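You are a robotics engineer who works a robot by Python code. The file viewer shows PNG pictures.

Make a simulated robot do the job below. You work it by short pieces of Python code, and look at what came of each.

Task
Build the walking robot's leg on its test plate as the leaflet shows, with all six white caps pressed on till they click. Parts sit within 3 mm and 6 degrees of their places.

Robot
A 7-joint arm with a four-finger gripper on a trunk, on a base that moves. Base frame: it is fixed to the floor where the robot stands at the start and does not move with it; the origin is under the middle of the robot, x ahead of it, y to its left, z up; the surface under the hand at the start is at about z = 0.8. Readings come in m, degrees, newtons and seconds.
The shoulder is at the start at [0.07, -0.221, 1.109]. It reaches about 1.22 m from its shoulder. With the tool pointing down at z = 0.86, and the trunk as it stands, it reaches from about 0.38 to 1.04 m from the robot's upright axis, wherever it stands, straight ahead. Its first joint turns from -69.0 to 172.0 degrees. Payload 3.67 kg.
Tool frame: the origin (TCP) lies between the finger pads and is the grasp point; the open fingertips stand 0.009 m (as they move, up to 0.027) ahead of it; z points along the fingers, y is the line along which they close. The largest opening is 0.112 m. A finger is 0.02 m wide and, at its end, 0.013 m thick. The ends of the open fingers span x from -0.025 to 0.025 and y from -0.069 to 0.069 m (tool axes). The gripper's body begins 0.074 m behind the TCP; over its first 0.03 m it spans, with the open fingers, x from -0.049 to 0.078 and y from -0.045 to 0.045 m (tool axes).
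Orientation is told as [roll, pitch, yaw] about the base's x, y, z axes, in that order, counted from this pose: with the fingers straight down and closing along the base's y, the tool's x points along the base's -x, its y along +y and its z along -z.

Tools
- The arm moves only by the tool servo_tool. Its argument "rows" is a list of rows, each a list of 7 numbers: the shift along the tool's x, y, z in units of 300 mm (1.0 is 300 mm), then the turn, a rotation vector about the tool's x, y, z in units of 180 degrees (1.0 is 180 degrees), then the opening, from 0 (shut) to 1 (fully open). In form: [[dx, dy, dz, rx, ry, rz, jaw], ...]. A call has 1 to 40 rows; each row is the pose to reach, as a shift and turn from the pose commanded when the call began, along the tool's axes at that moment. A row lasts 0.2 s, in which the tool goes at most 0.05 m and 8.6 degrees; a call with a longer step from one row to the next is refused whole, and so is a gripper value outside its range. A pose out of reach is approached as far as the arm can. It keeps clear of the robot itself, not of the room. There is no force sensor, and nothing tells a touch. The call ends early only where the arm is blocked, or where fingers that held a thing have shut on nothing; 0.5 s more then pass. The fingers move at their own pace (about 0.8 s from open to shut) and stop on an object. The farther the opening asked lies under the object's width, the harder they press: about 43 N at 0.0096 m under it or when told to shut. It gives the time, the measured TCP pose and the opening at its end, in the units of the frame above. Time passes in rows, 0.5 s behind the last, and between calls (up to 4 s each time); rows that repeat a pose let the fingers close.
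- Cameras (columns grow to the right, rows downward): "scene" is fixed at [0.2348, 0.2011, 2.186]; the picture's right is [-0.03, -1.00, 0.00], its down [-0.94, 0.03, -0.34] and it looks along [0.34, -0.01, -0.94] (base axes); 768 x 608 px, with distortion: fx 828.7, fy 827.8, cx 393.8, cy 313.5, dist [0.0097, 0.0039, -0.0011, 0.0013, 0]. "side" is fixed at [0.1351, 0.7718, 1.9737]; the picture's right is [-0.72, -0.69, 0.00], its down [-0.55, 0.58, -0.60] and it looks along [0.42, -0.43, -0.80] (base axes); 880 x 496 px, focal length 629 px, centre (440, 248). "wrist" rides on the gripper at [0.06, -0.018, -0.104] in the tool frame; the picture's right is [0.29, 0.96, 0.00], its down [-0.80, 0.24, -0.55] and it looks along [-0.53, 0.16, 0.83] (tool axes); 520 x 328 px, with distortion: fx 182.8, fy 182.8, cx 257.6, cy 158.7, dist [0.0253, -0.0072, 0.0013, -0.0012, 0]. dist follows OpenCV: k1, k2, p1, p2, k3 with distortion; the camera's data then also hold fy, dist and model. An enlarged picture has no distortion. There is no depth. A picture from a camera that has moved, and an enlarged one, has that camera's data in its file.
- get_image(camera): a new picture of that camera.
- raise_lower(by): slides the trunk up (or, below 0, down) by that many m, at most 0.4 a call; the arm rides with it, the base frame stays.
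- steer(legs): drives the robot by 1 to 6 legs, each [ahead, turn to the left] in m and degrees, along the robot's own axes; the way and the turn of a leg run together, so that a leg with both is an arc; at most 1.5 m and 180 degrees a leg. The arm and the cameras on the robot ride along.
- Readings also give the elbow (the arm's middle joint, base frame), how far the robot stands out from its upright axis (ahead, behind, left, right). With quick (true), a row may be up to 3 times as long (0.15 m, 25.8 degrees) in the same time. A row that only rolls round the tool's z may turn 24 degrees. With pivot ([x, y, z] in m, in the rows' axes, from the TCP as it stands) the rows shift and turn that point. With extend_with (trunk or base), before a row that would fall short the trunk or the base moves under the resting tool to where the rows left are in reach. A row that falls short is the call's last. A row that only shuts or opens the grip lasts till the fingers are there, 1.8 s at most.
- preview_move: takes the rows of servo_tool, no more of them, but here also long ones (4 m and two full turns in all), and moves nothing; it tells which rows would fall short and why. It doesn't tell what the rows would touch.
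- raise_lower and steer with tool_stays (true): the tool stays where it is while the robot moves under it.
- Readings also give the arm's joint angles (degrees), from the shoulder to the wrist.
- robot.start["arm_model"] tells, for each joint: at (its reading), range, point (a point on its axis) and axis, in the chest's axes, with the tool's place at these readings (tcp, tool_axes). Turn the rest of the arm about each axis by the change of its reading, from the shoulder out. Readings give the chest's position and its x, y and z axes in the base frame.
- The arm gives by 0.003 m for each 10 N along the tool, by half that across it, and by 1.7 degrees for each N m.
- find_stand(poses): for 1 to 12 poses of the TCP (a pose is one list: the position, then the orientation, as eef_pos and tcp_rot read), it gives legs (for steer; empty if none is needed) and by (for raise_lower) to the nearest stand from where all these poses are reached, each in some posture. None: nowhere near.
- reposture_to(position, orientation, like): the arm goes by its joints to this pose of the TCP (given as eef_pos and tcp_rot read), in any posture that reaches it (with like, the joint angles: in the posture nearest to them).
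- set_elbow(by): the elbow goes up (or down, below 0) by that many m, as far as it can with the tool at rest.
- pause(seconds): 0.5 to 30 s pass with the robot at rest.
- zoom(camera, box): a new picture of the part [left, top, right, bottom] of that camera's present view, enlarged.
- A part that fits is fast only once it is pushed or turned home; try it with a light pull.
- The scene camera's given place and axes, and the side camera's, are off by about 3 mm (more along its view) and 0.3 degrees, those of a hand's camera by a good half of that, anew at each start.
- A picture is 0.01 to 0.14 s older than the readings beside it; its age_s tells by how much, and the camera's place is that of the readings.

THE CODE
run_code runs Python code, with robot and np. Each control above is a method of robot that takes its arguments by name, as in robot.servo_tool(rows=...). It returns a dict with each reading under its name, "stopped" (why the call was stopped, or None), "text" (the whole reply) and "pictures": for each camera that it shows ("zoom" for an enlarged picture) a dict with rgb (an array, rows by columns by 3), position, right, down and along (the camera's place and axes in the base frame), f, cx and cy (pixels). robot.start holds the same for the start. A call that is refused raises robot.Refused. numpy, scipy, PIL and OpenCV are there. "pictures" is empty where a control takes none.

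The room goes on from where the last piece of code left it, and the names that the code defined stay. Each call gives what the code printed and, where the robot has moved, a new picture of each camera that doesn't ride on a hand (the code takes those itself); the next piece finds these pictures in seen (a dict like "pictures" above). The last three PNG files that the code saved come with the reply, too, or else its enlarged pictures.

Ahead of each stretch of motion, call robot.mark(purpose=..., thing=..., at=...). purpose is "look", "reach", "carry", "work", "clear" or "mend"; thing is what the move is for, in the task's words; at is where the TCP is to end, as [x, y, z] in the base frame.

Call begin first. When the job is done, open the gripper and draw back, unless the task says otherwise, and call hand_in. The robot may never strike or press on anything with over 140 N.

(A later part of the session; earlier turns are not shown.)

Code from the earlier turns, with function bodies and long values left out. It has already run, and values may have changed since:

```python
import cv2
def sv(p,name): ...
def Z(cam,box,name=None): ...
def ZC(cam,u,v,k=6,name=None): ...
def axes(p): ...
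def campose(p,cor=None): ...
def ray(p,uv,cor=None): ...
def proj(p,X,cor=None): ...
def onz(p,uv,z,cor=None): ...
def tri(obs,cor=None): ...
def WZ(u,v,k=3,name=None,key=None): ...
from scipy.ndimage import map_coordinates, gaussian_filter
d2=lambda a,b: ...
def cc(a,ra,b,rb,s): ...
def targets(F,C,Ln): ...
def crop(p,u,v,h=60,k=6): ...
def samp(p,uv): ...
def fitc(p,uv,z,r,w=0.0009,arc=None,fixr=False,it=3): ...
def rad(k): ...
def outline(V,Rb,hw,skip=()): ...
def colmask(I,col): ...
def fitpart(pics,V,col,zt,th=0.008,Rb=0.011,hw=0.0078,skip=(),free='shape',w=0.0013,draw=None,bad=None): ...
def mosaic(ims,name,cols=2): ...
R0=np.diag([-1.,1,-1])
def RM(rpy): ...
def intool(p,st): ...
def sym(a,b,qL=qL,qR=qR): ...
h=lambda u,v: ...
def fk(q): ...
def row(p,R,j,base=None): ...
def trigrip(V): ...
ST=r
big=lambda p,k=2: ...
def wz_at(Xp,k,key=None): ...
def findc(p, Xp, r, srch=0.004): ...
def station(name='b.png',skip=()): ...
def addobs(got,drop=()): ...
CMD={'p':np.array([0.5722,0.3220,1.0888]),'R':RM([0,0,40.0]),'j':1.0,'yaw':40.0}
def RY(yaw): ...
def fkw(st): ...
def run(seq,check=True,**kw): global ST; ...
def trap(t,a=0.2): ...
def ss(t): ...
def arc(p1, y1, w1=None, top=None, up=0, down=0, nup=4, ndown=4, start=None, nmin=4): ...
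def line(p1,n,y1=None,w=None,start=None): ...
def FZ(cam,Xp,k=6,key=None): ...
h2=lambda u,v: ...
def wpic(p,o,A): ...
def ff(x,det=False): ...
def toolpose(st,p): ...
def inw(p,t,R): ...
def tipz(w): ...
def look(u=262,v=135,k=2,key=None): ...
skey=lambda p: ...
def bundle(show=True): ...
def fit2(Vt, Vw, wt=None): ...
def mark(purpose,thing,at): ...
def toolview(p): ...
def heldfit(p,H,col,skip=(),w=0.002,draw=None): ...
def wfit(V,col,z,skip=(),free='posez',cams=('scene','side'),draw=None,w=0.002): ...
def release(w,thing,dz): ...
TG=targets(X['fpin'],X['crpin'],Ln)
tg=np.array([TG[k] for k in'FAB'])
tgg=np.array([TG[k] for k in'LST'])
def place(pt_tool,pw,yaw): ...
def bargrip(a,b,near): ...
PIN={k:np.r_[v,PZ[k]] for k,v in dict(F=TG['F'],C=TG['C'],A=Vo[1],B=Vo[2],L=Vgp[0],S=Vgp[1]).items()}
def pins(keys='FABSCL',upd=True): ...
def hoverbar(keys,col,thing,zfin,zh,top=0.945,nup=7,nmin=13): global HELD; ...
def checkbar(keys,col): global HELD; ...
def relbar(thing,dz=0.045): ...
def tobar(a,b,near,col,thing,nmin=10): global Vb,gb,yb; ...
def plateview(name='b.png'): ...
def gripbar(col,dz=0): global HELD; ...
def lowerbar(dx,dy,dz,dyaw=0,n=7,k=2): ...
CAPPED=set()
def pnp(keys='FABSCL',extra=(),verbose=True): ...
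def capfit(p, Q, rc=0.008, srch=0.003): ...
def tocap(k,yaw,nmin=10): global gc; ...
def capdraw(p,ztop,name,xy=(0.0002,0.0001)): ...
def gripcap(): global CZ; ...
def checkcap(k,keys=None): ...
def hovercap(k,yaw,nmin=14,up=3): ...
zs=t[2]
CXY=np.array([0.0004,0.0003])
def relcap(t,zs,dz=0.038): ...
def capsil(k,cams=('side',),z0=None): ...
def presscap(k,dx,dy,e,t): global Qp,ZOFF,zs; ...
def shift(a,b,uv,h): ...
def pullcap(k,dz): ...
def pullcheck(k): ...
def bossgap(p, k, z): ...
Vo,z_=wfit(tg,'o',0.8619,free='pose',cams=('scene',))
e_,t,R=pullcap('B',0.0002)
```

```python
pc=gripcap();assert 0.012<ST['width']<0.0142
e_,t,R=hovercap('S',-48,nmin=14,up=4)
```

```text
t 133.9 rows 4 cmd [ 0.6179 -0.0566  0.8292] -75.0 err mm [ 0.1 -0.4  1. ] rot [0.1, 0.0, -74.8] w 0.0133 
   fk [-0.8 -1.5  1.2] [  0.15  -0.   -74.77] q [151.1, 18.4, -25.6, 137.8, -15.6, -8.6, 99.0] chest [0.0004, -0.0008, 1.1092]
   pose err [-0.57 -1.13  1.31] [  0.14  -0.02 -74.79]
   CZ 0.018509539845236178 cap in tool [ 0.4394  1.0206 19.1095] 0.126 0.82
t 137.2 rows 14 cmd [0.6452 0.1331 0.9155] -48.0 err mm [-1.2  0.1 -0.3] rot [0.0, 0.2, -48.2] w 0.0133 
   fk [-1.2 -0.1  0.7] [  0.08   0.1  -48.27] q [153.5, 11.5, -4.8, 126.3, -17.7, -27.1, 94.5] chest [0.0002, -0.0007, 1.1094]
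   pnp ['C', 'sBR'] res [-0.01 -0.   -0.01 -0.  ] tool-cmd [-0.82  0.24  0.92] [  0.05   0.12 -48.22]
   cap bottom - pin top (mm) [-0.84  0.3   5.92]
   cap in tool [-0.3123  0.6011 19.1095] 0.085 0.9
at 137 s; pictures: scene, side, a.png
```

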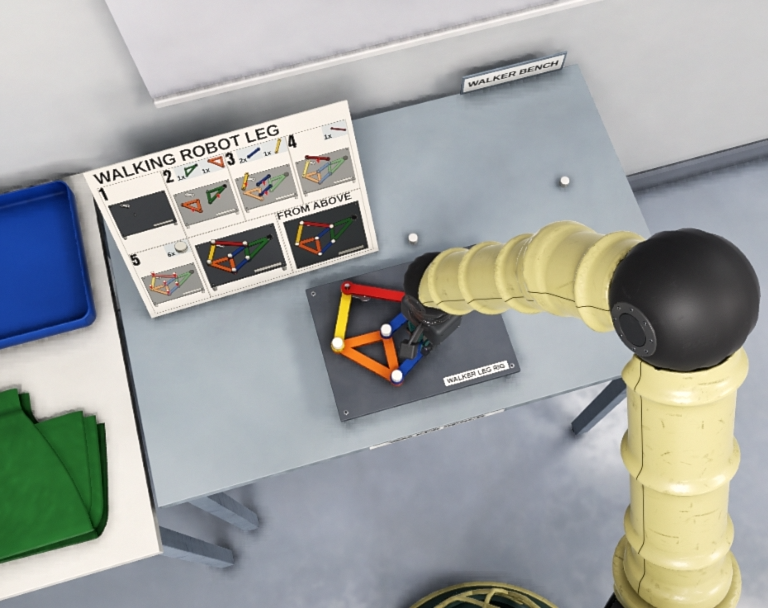

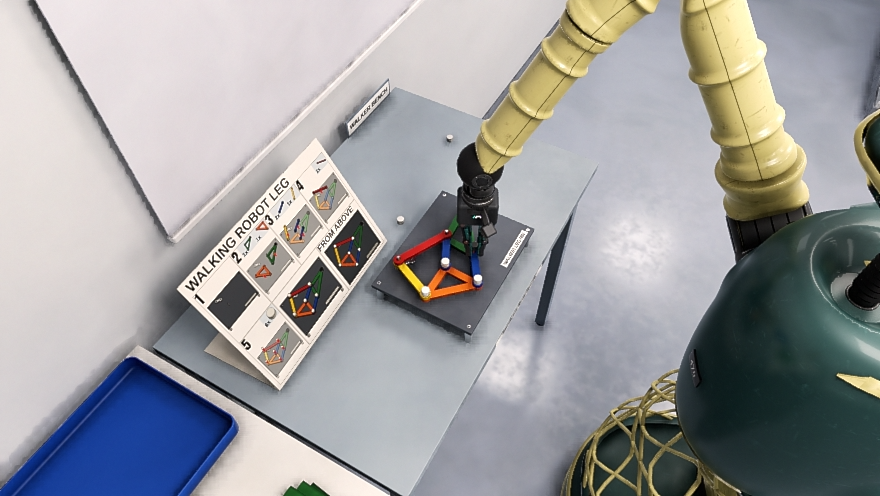

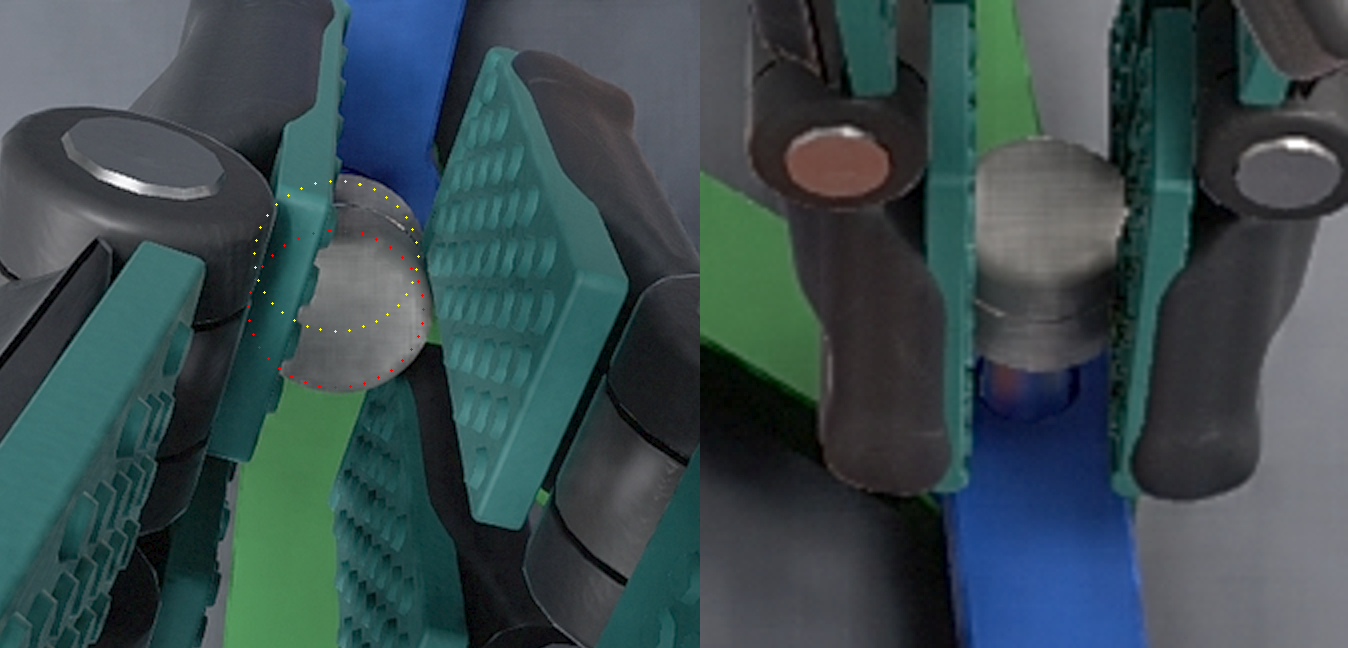

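```python
def greenstate():
    V_,z_=wfit(tgg,'g',0.862,skip=(2,),free='pose',cams=('side',));print('   green by side',np.round((V_-tgg)*1000,2).tolist())
    return WZ(250,150,2)
e_,t,R=presscap('S',0.0007,-0.0005,e_,t);g1=greenstate();pins('L',upd=False)
assert e_[2]<-7.0e-3
e_,t,R=pullcap('S',0.0001);g2=greenstate();pins('L',upd=False);capsil('F');capsil('B')
mosaic([big(g1),big(g2),cv2.resize(np.clip(128+3*(g2['rgb'].astype(int)-g1['rgb']),0,255).astype(np.uint8),None,fx=2,fy=2)],'b.png',2)
```

```text
t 138.8 rows 8 cmd [0.6459 0.1326 0.8914] -48.0 err mm [-0.7 -1.1 11.6] rot [0.1, 0.1, -48.3] w 0.0133 
   fk [-1.6  0.5 11.2] [  0.21  -0.07 -48.22] q [151.8, 11.2, -5.0, 126.2, -17.6, -25.4, 94.3] chest [-0.0016, -0.0007, 1.1092]
   pnp ['sBR'] res [0.01 0.01] tool-cmd [-1.23 -0.65 11.3 ] [  0.11  -0.01 -48.27]
   cap bottom - pin top (mm) [-0.48 -1.12 -7.8 ]
   cap in tool [-0.3833  0.56   19.1095] 0.109 0.9
   fixed cams fit g z 0.862 0.068 [62]
   green by side [[-0.66, -0.56], [-0.71, -0.19], [-1.12, -0.72]]
L [([1.34, 1.16], np.False_), ([-0.83, -0.36], np.True_)]
{'AC': np.float64(99.37), 'FL': np.float64(78.47), 'BS': np.float64(78.3), 'CL': np.float64(124.95)}
t 140.3 rows 5 cmd [0.6459 0.1326 0.9028] -48.0 err mm [0.2 0.1 0.4] rot [0.0, 0.3, -48.3] w 0.0133 
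   fk [-0.6 -0.6  0.4] [ -0.09   0.24 -48.24] q [152.1, 11.9, -4.8, 126.3, -18.5, -25.9, 95.0] chest [0.0011, -0.0005, 1.1094]
   pnp ['C', 'sBR'] res [-0.02  0.    0.03  0.  ] tool-cmd [-0.51 -0.48  0.92] [ -0.06   0.24 -48.25]
   cap bottom - pin top (mm) [ 0.08 -0.9  -6.78]
   cap in tool [-0.3828  0.5659 19.1095] 0.105 0.88
   tool rose 1.02 free would be 1.02
   side shifts px: cap top [-0.35 -1.32] lowest boss [-1.13 -0.24]
   wrist shift px of lowest boss [0.22 0.45]
   fixed cams fit g z 0.862 0.08 [57]
   green by side [[-0.29, -0.69], [-0.31, -0.54], [-0.49, -0.76]]
L [([0.81, 0.66], np.False_), ([-0.28, -0.28], np.True_)]
{'AC': np.float64(99.37), 'FL': np.float64(78.47), 'BS': np.float64(78.3), 'CL': np.float64(124.95)}
cap F [('side', [([0.64, -0.69], 0.03), ([0.2, -0.18], 0.04)])]
cap B [('side', [([0.26, -0.6], 0.04), ([-0.1, -0.08], 0.03)])]
at 140 s; pictures: scene, side, a.png
```

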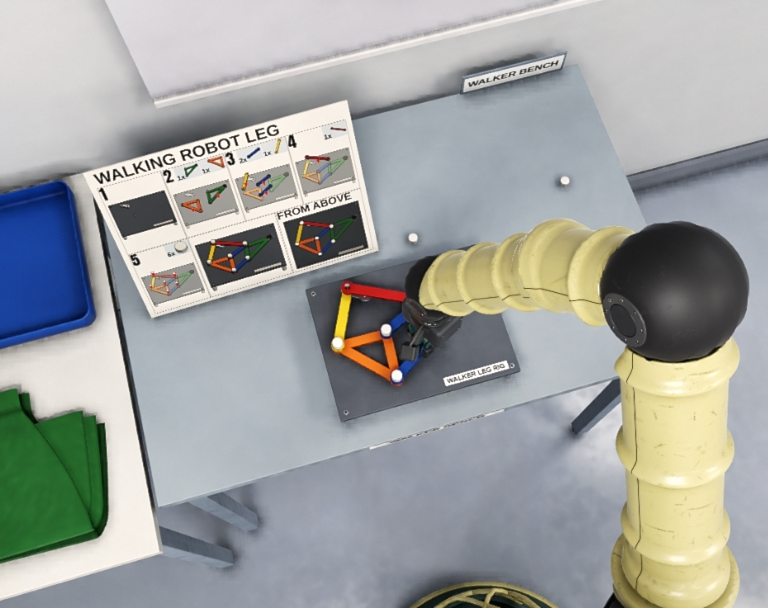

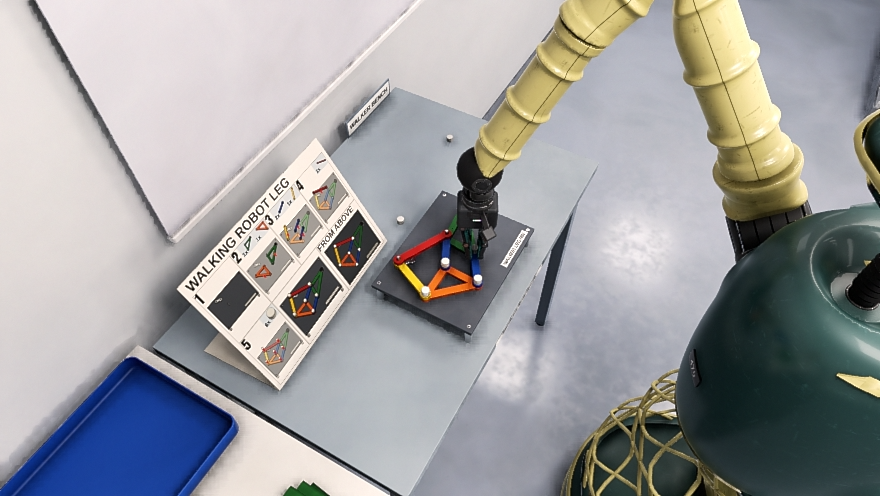

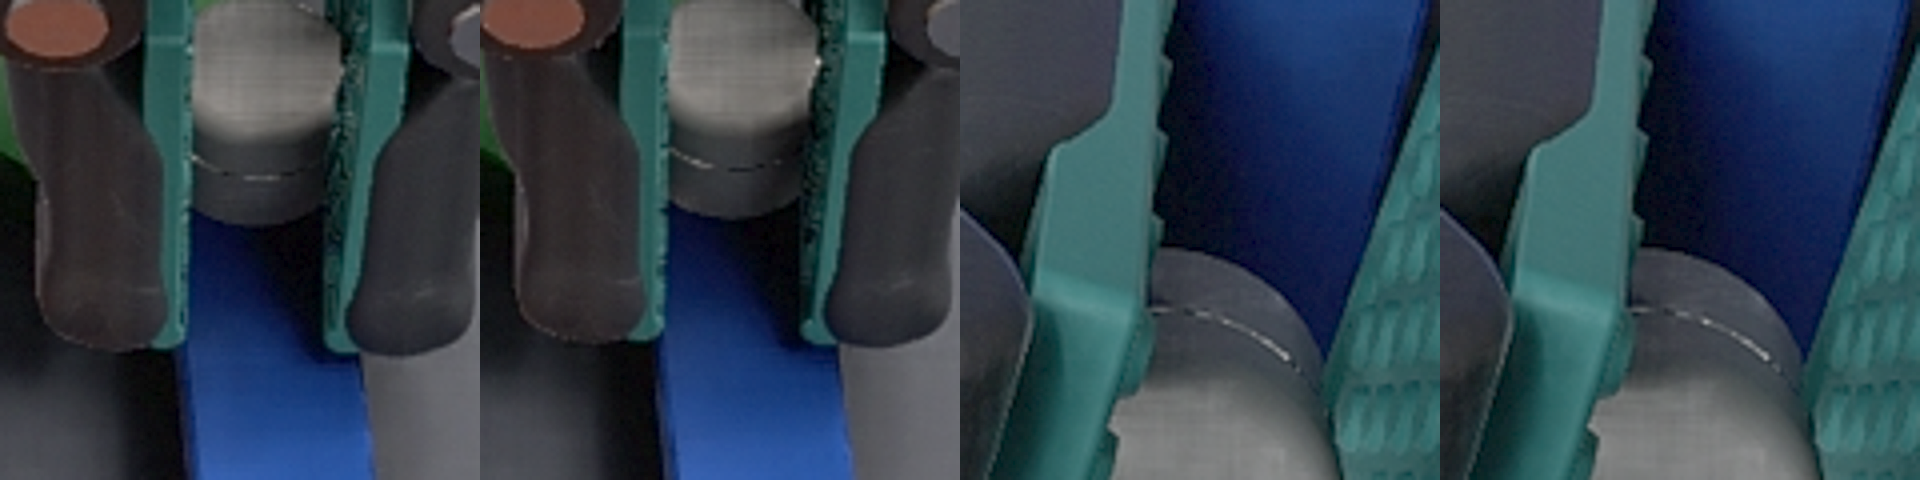

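```python
H0=(np.c_[tgg,[0.8625]*3]-t)@R
for g in(g1,g2): heldfit(g,H0,'g',skip=(2,))
gam=lambda a:(255*(a/255.)**.6).astype(np.uint8)
mosaic([gam(g1['rgb']),gam(g2['rgb']),np.clip(128+3*(gam(g2['rgb']).astype(int)-gam(g1['rgb'])),0,255).astype(np.uint8)],'b.png',2)
mosaic([cv2.resize(np.clip(128+3*(gam(g2['rgb']).astype(int)-gam(g1['rgb'])),0,255).astype(np.uint8),None,fx=2,fy=2),gam(big(g2))],'c.png',1)
```

```text
in tool [[-44.96, 61.53, 43.59], [-3.82, 0.75, 43.59], [-135.59, 25.06, 43.59]] 0.079 [26]
   in tool [[-38.14, 60.3, 39.6], [2.74, -0.67, 39.6], [-128.93, 24.23, 39.6]] 0.088 [26]
at 140 s; pictures: b.png, c.png
```

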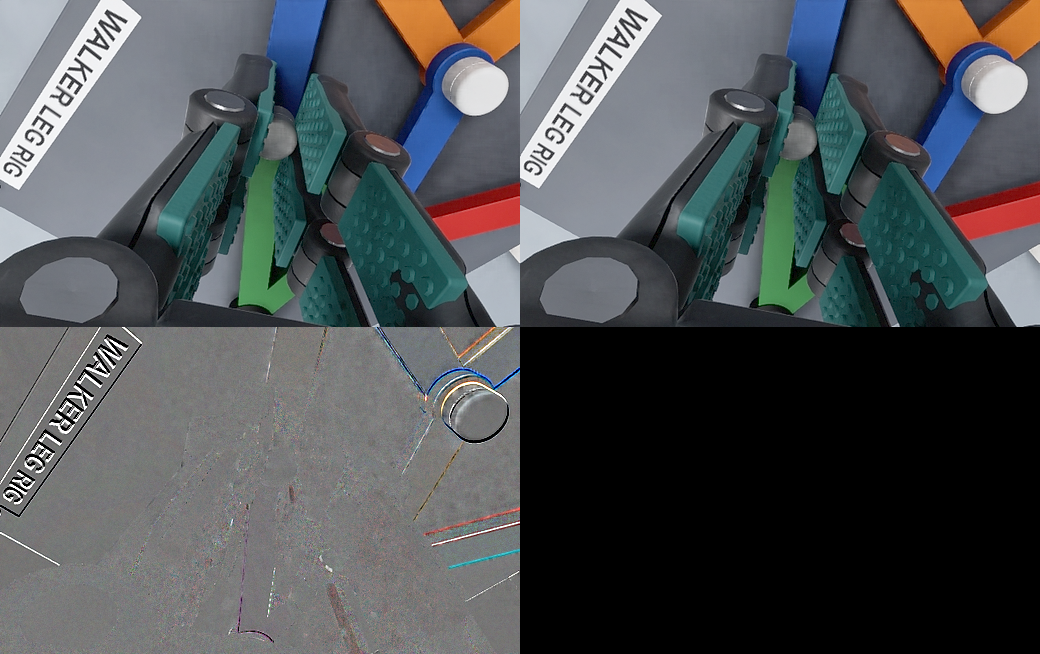

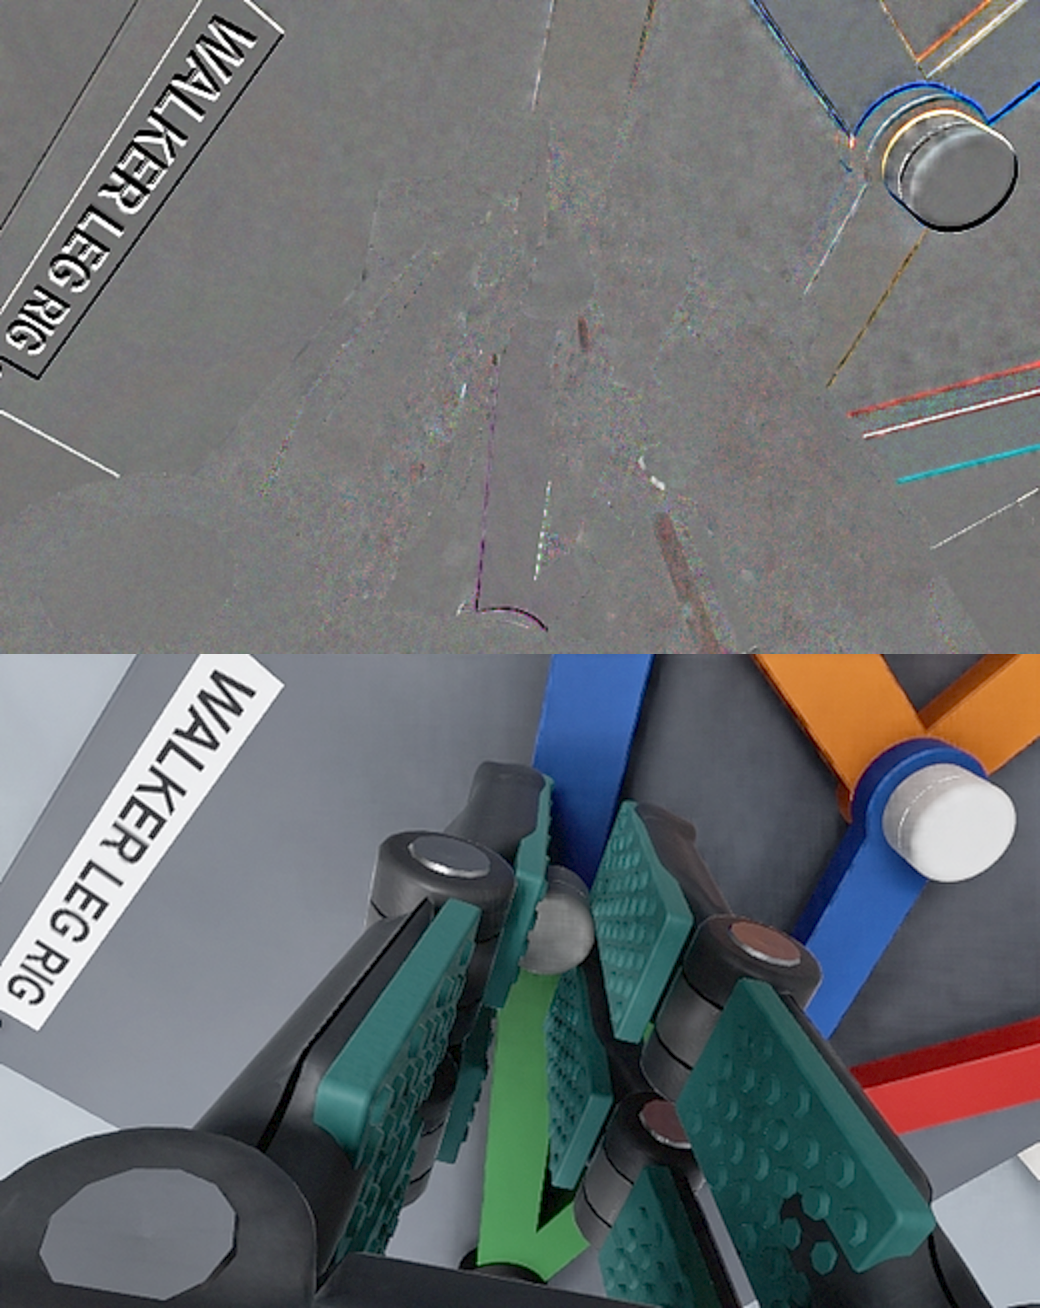

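```python
q2=FZ('side',PIN['S'],6);q1=Qp[0]
def edgeoff(q,Q,N,w=0.0016):
    rs=np.linspace(-w,w,65);I=samp(q,proj(q,Q[:,None]+N[:,None]*rs[None,:,None])).mean(0);G=gaussian_filter(np.linalg.norm(np.gradient(I,axis=0),axis=1),2)
    j=G.argmax();Wt=np.clip(G-.5*G.max(),0,None)*(abs(np.arange(65)-j)<16);return (Wt*rs).sum()/Wt.sum()
def edgeshift(q1,q2,a,b,z,side,ts):
    u=(b-a)[:2];u=np.r_[u/np.linalg.norm(u),0];n=side*np.array([-u[1],u[0],0]);out=[]
    for s_ in ts:
        Q=np.r_[a[:2],z]+n*.008+u*np.linspace(s_-.004,s_+.004,17)[:,None];N=np.tile(n,(17,1));out.append(round((edgeoff(q2,Q,N)-edgeoff(q1,Q,N))*1000,2))
    return n[:2],[float(o) for o in out]
ts=[.026,.032,.040,.048,.056]
print('far top edge',edgeshift(q1,q2,PIN['S'],PIN['L'],.862,-1,ts));print('near top edge',edgeshift(q1,q2,PIN['S'],PIN['L'],.862,1,ts))
o,_=campose(q2);a=np.degrees(np.arctan2(*(PIN['S']-o)[1::-1]));cs=[]
for dz,aa in((0.0035,a),(-0.008,a+180)):
    Q=PIN['S']+[0,-.001,dz];c=[onz(q,fitc(q,proj(q,Q),Q[2],0.0085,w=0.0014,arc=(aa-45,aa+45),fixr=True)[0],Q[2]) for q in(q1,q2)];print('cap apparent shift',(c[1]-c[0])[:2]*1000)
uv=proj(q2,PIN['S']);d=np.clip(128+3*(gam(q2['rgb']).astype(int)-gam(q1['rgb'])),0,255).astype(np.uint8)
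q3=FZ('scene',PIN['S'],6);uv3=proj(q3,PIN['S'])
mosaic([gam(crop(q2,uv[0]-60,uv[1],150,2)),crop({'rgb':d},uv[0]-60,uv[1],150,2),gam(crop(q3,*uv3,150,2))],'b.png',3)
```

```text
far top edge (array([ 0.1226, -0.9925]), [-0.16, -0.11, 0.25, 0.26, 0.23])
near top edge (array([-0.1226,  0.9925]), [-0.06, -0.09, -0.11, -0.11, -0.1])
cap apparent shift [ 0.6152 -0.565 ]
cap apparent shift [ 0.7942 -0.4013]
at 140 s; pictures: b.png
```

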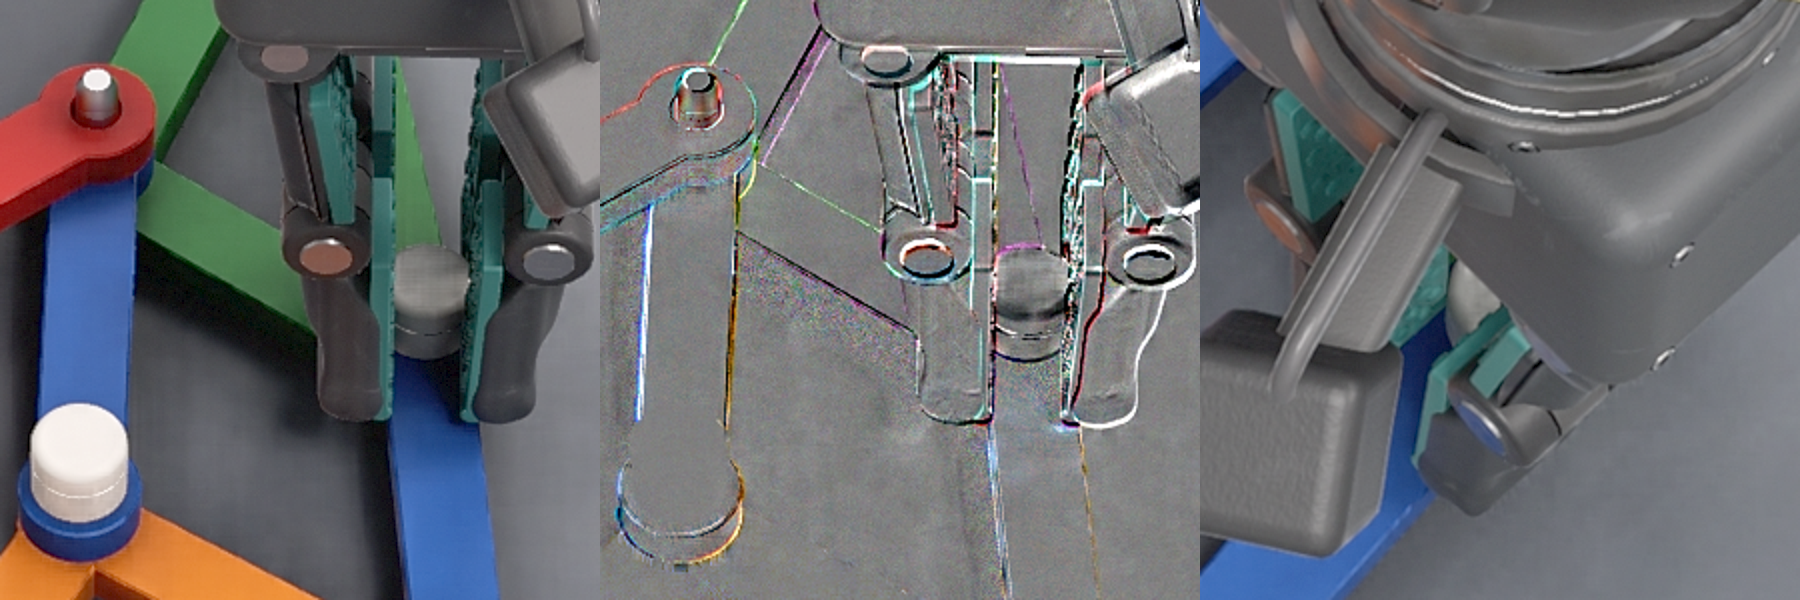

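```python
run([(CMD['p']+[0,0,d_],CMD['yaw'],0.002) for d_ in(0.0005,0.0008)])
q1=q2;q2=FZ('side',PIN['S'],6);g1=g2;g2=WZ(250,150,2);t,R=pnp('C');print('rose',(t[2]-zs)*1000)
print('far top edge',edgeshift(q1,q2,PIN['S'],PIN['L'],.862,-1,ts));print('near top edge',edgeshift(q1,q2,PIN['S'],PIN['L'],.862,1,ts))
for dz,aa in((0.0035,a),(-0.008,a+180)):
    Q=PIN['S']+[0.0005,-.0015,dz];c=[onz(q,fitc(q,proj(q,Q),Q[2],0.0085,w=0.0014,arc=(aa-45,aa+45),fixr=True)[0],Q[2]) for q in(q1,q2)];print('cap apparent shift',(c[1]-c[0])[:2]*1000)
pins('L',upd=False)
dif=lambda a,b:np.clip(128+3*(gam(b['rgb']).astype(int)-gam(a['rgb'])),0,255).astype(np.uint8)
mosaic([crop({'rgb':dif(q1,q2)},uv[0]-60,uv[1],150,2),cv2.resize(dif(g1,g2),None,fx=2,fy=2)],'b.png',2)
```

```text
t 141.0 rows 2 cmd [0.6459 0.1326 0.9036] -48.0 err mm [-1.6 -0.6  0.6] rot [0.0, 0.3, -48.2] w 0.0133 
   fk [ 0.5 -0.3  0.9] [  0.01   0.22 -48.26] q [152.2, 11.9, -4.8, 126.2, -18.5, -26.0, 95.0] chest [0.0011, -0.0006, 1.1095]
   pnp ['C', 'sBR'] res [ 0.01 -0.02  0.01  0.01] tool-cmd [-0.61 -0.32  0.78] [ -0.01   0.23 -48.23]
rose 1.6807313851574524
far top edge (array([ 0.1226, -0.9925]), [0.18, -2.2, -0.01, -0.03, -0.03])
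near top edge (array([-0.1226,  0.9925]), [0.0, 0.0, 0.01, 0.01, 0.02])
cap apparent shift [0.6863 0.3943]
cap apparent shift [ 0.1418 -0.0555]
L [([0.66, 0.94], np.False_), ([-0.11, -0.23], np.True_)]
{'AC': np.float64(99.37), 'FL': np.float64(78.47), 'BS': np.float64(78.3), 'CL': np.float64(124.95)}
at 141 s; pictures: scene, side
```

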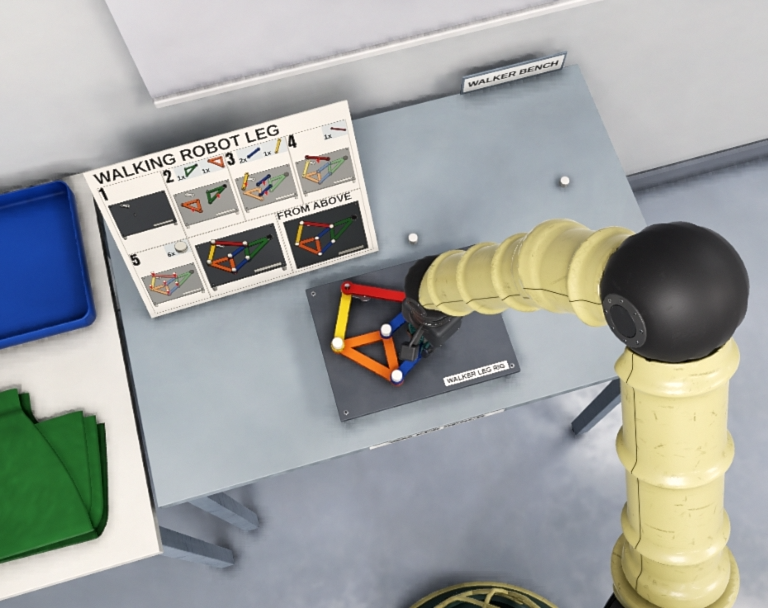

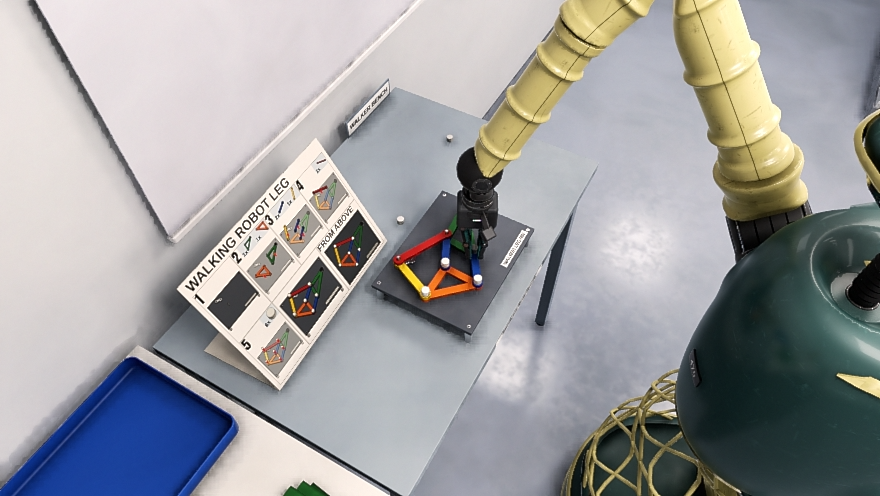

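View /workdir/runs/start0/b.png

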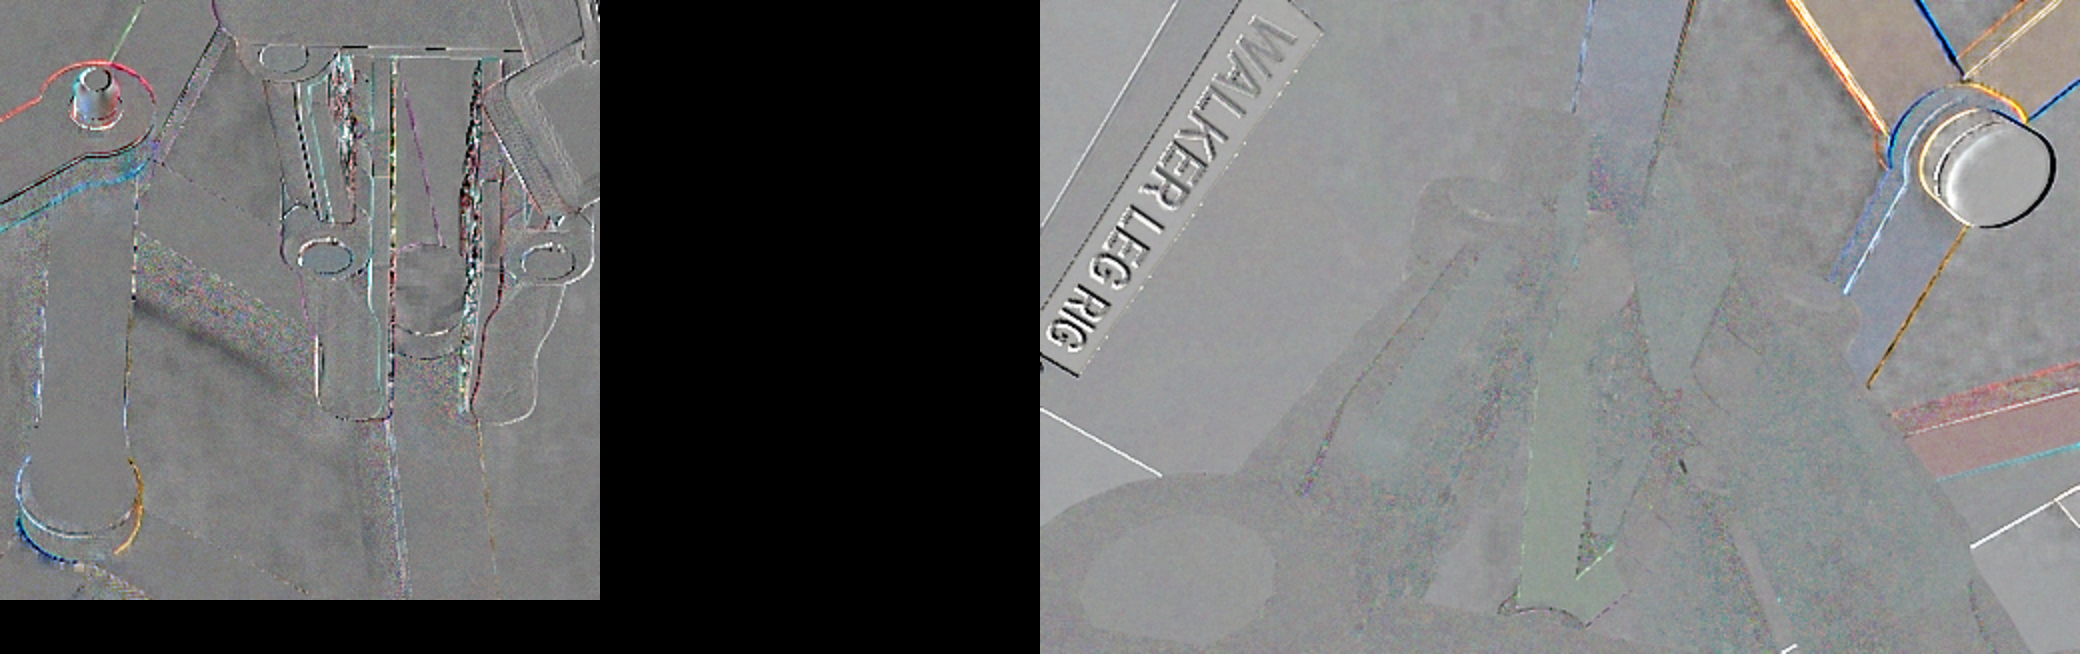

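```python
def barheight(a,b,z,ts,cams):
    u=(b-a)[:2];u=np.r_[u/np.linalg.norm(u),0];n=np.array([-u[1],u[0],0]);res=[]
    for s_ in ts:
        A=[];B=[]
        for q in cams:
            o,_=campose(q);c=np.r_[a[:2],z]+u*s_;sd=np.sign((c-o)@n)
            Q=c+sd*n*.008+u*np.linspace(-.005,.005,21)[:,None];off=sd*edgeoff(q,Q,np.tile(sd*n,(21,1)),0.002);A.append([1,(c-o)@n/(o[2]-z)]);B.append(off)
        res.append((s_,np.round(np.array(B)*1000,2).tolist(),np.round(np.linalg.lstsq(np.array(A),np.array(B),rcond=None)[0]*1000,2).tolist()))
    return res
mid=(PIN['C']+PIN['L'])/2
RP=[FZ('scene',mid,6),FZ('side',mid,6)]
for r_ in barheight(PIN['C'],PIN['L'],0.880,[.02,.035,.05,.065,.08],RP): print(r_)
V_,z_=wfit([PIN['C'],PIN['L']],'r',0.880,free='pose',cams=('side',));print((V_-[TG['C'],TG['L']])*1000)
for k in'CL':
    o,_=campose(RP[1]);Q=np.r_[PIN[k][:2],0.880];uv_,rr,e,ok=fitc(RP[1],proj(RP[1],Q),.880,.011,w=.0016,arc=(-130,20) if k=='L' else (-45,45),fixr=True);print(k,'red boss apparent',(onz(RP[1],uv_,.88)[:2]-TG[k])*1000,e,ok)
uv_,rr,e,ok=fitc(RP[0],proj(RP[0],np.r_[PIN['C'][:2],.88]),.880,.011,w=.0016,arc=(-40,90),fixr=True);print('C boss scene',(onz(RP[0],uv_,.88)[:2]-TG['C'])*1000,e,ok)
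mosaic(RP,'b.png')
```

```text
(0.02, [-0.14, 0.1], [-0.46, 0.86])
(0.035, [-0.11, 0.19], [-0.51, 1.08])
(0.05, [-0.07, 0.21], [-0.47, 1.06])
(0.065, [-0.02, 0.25], [-0.39, 0.99])
(0.08, [0.01, 0.32], [-0.42, 1.15])
   fixed cams fit r z 0.88 0.044 [96]
[[ 0.0051 -0.4054]
 [ 0.0344 -0.4583]]
C red boss apparent [-0.0834 -0.2719] 0.01502974361085492 0.86
L red boss apparent [-0.0399 -0.5867] 0.03555831593835944 0.82
C boss scene [-0.2372 -0.1411] 0.020159254800238696 1.0
at 141 s; pictures: b.png
```

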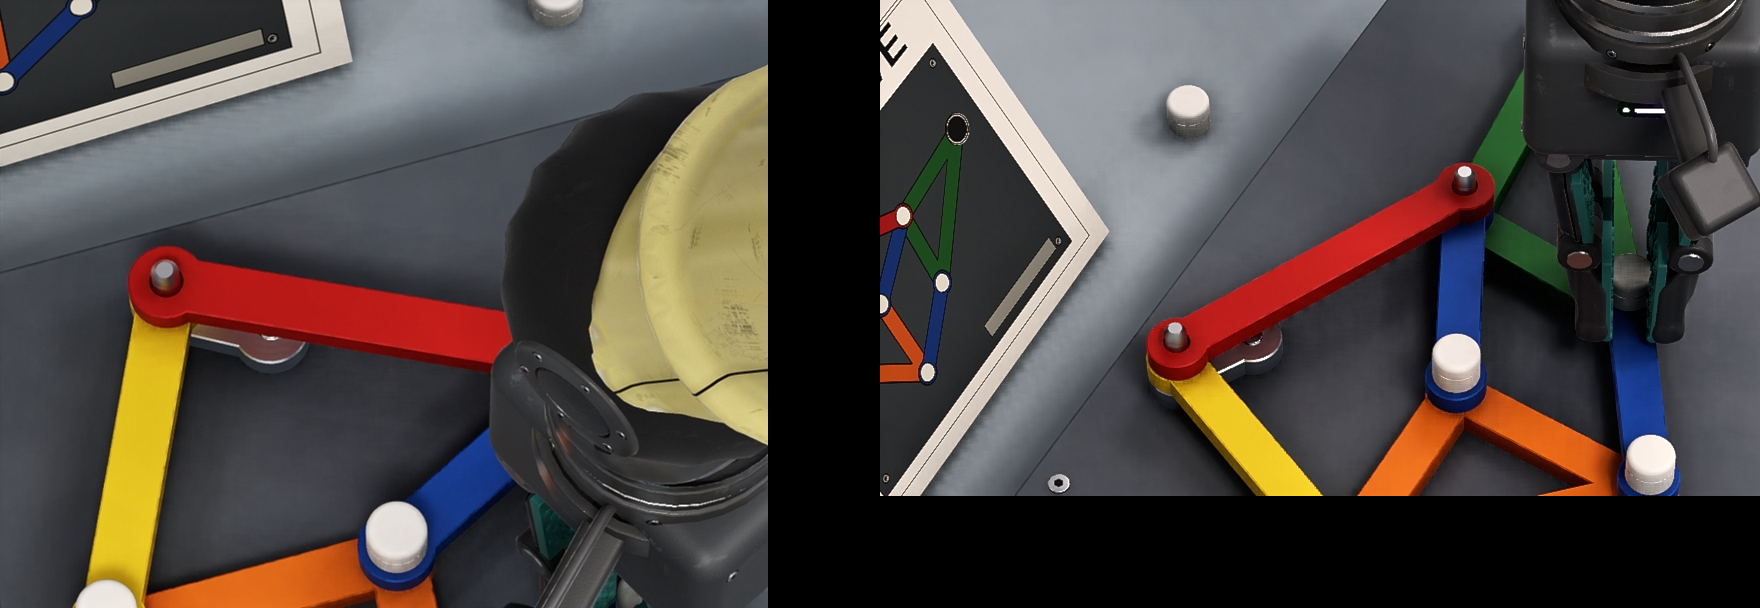

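```python
t,R=pnp('C');wq=inw(wz_at(np.r_[mid[:2],.88],3),t,R)
for r_ in barheight(PIN['C'],PIN['L'],0.880,[.02,.03,.04,.05,.06,.07,.08],RP+[wq]): print(r_)
w2=WZ(255,140,4)
def bluew(p):
    q=toolview(p);ub=(R.T@(PIN['B']-PIN['S']))*[1,1,0];ub/=np.linalg.norm(ub);nb=np.array([-ub[1],ub[0],0]);o=[]
    for sd in(1,-1):
        Q=np.r_[CXY,zs-0.871]+sd*nb*.008+ub*np.linspace(.0245,.029,21)[:,None];o.append(edgeoff(q,Q@R0,np.tile(sd*nb,(21,1))@R0,0.0012)*1000)
    return np.round(o,3),round(sum(o),3),proj(q,Q@R0)[[0,-1]].round().tolist()
print(bluew(Qp[1]),bluew(w2))
BP=[FZ('scene',PIN['S'],6),FZ('side',PIN['S'],6)]
for r_ in barheight(PIN['S'],PIN['B'],0.871,[.018,.024,.03],BP): print(r_)
mosaic([gam(wq['rgb']),gam(Qp[1]['rgb']),gam(w2['rgb']),dif(Qp[1],w2)],'b.png')
```

```text
pnp ['C', 'sBR'] res [ 0.01 -0.02  0.01  0.01] tool-cmd [-0.61 -0.33  0.78] [ -0.01   0.23 -48.23]
(0.02, [-0.14, 0.1, 0.28], [-0.36, 0.64])
(0.03, [-0.11, 0.13, 0.35], [-0.37, 0.73])
(0.04, [-0.09, 0.2, 0.53], [-0.45, 0.98])
(0.05, [-0.07, 0.21, 0.58], [-0.46, 1.03])
(0.06, [-0.03, 0.24, 0.65], [-0.44, 1.08])
(0.07, [-0.0, 0.27, 0.74], [-0.46, 1.18])
(0.08, [0.01, 0.32, 0.82], [-0.47, 1.27])
(array([0.276, 0.692]), np.float64(0.968), [[251.0, -7.0], [255.0, -32.0]]) (array([0.224, 0.831]), np.float64(1.055), [[251.0, -7.0], [255.0, -32.0]])
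(0.018, [1.01, -1.43], [-0.47, -8.52])
(0.024, [-1.88, 0.24], [-0.59, 7.4])
(0.03, [-1.13, 0.3], [-0.26, 5.0])
at 141 s; pictures: b.png
```

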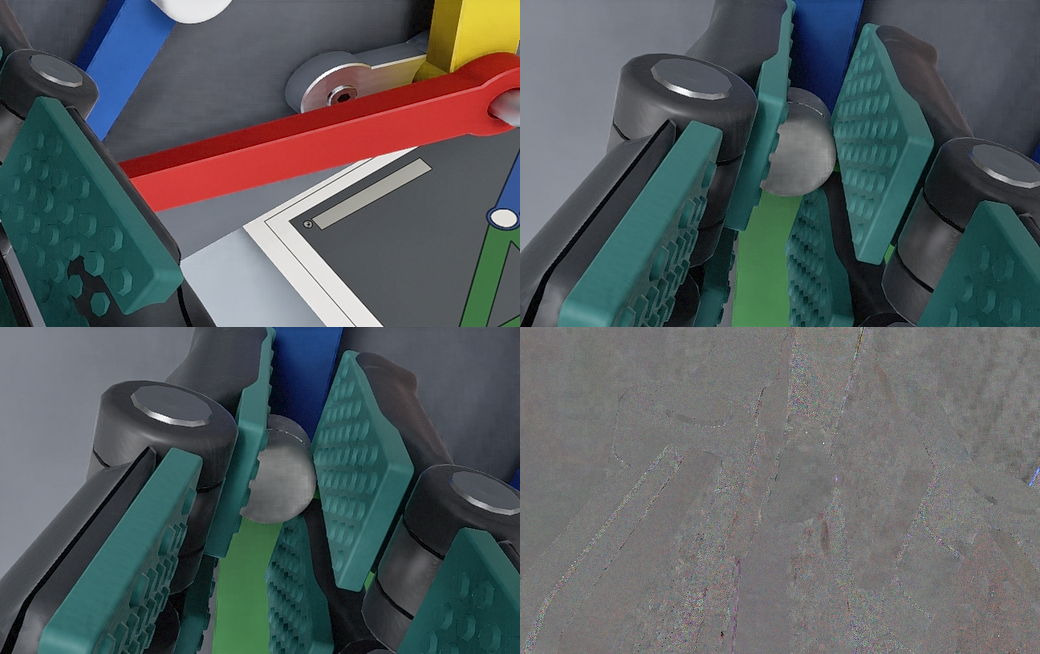

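```python
CAPPED.add('S');capsil('F');capsil('B')
def relcap(t,zs,dz=0.038):
    p0=np.r_[CMD['p'][:2]+0.4*(t-CMD['p'])[:2],zs-0.0008];y=CMD['yaw'];mark('clear','white cap',p0+[0,0,dz])
    s=[(p0,y,0.006),(p0,y,0.011),(p0,y,0.016),(p0,y,0.032)];run(s+line(p0+[0,0,dz],3,start=s[-1]))
relcap(CMD['p']+[0.0005,0.0005,0],zs-0.0003);tocap('cap5',-48,nmin=14)
pins('CL');Vgp,z_=wfit(tgg,'g',0.862,skip=(2,));print((Vgp-tgg)*1000);PIN['S'][:2]=Vgp[1]
Vo,z_=wfit(tg,'o',0.8619);print((Vo-tg)*1000);PIN['A'][:2]=Vo[1];PIN['B'][:2]=Vo[2]
for k in'FABS': capsil(k,('side','scene'))
plateview()
```

```text
cap F [('side', [([0.63, -0.69], 0.03), ([0.2, -0.18], 0.04)])]
cap B [('side', [([0.29, -0.61], 0.04), ([-0.05, -0.09], 0.03)])]
t 143.1 rows 7 cmd [0.6461 0.1328 0.9396] -48.0 err mm [-0.5 -1.1  1.1] rot [0.0, 0.3, -48.3] w 0.0317 
   fk [ 0.3 -1.   0.8] [ -0.04   0.27 -48.34] q [156.1, 11.9, -4.8, 125.9, -17.3, -30.2, 94.0] chest [0.0012, -0.0005, 1.1094]
t 147.0 rows 17 cmd [ 0.9709 -0.1385  0.858 ] -48.0 err mm [-0.5 -0.   0. ] rot [-0.1, 0.1, -48.3] w 0.0317 
   fk [ 0.3 -0.9  1. ] [ -0.05  -0.12 -48.29] q [143.9, 42.4, -17.7, 87.2, -28.5, -45.8, 67.3] chest [0.0011, -0.001, 1.1085]
   pose err [-0.04 -0.11  0.19] [ -0.07  -0.02 -48.28]
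   cap in tool [-0.4   1.06 46.89] 0.098 1.0 vs map [0.99 0.25 0.  ]
C tri [ 0.04 -0.01] 0.8891 [([-0.01, -0.01], np.True_), ([-0.01, 0.05], np.True_)]
L tri [-0.65  0.39] 0.8892 [([-0.63, 0.38], np.True_), ([-0.57, 0.34], np.True_)]
{'AC': np.float64(99.37), 'FL': np.float64(78.01), 'BS': np.float64(78.3), 'CL': np.float64(124.66)}
   fixed cams fit g z 0.8623 0.078 [91, 93]
[[-0.7365  0.5059]
 [-0.7605  0.6854]
 [-0.9633  0.4243]]
   fixed cams fit o z 0.8618 0.056 [146, 149]
[[0.2098 0.0406]
 [0.4938 0.1122]
 [0.155  0.3179]]
cap F [('side', [([0.64, -0.71], 0.03), ([0.2, -0.18], 0.04)]), ('scene', [([0.36, -0.02], 0.01), ([0.17, 0.01], 0.02)])]
cap A [('side', [([0.34, -0.52], 0.06), ([0.07, -0.07], 0.05)]), ('scene', [([0.12, 0.11], 0.02), ([0.01, 0.08], 0.01)])]
cap B [('side', [([0.42, -0.43], 0.05), ([0.08, 0.08], 0.04)]), ('scene', [([0.21, 0.09], 0.01), ([0.07, 0.13], 0.01)])]
cap S [('side', [([0.73, -0.78], 0.06), ([0.32, -0.2], 0.04)]), ('scene', [([0.48, -0.16], 0.01), ([0.27, -0.11], 0.02)])]
at 147 s; pictures: scene, side, a.png, b.png
```

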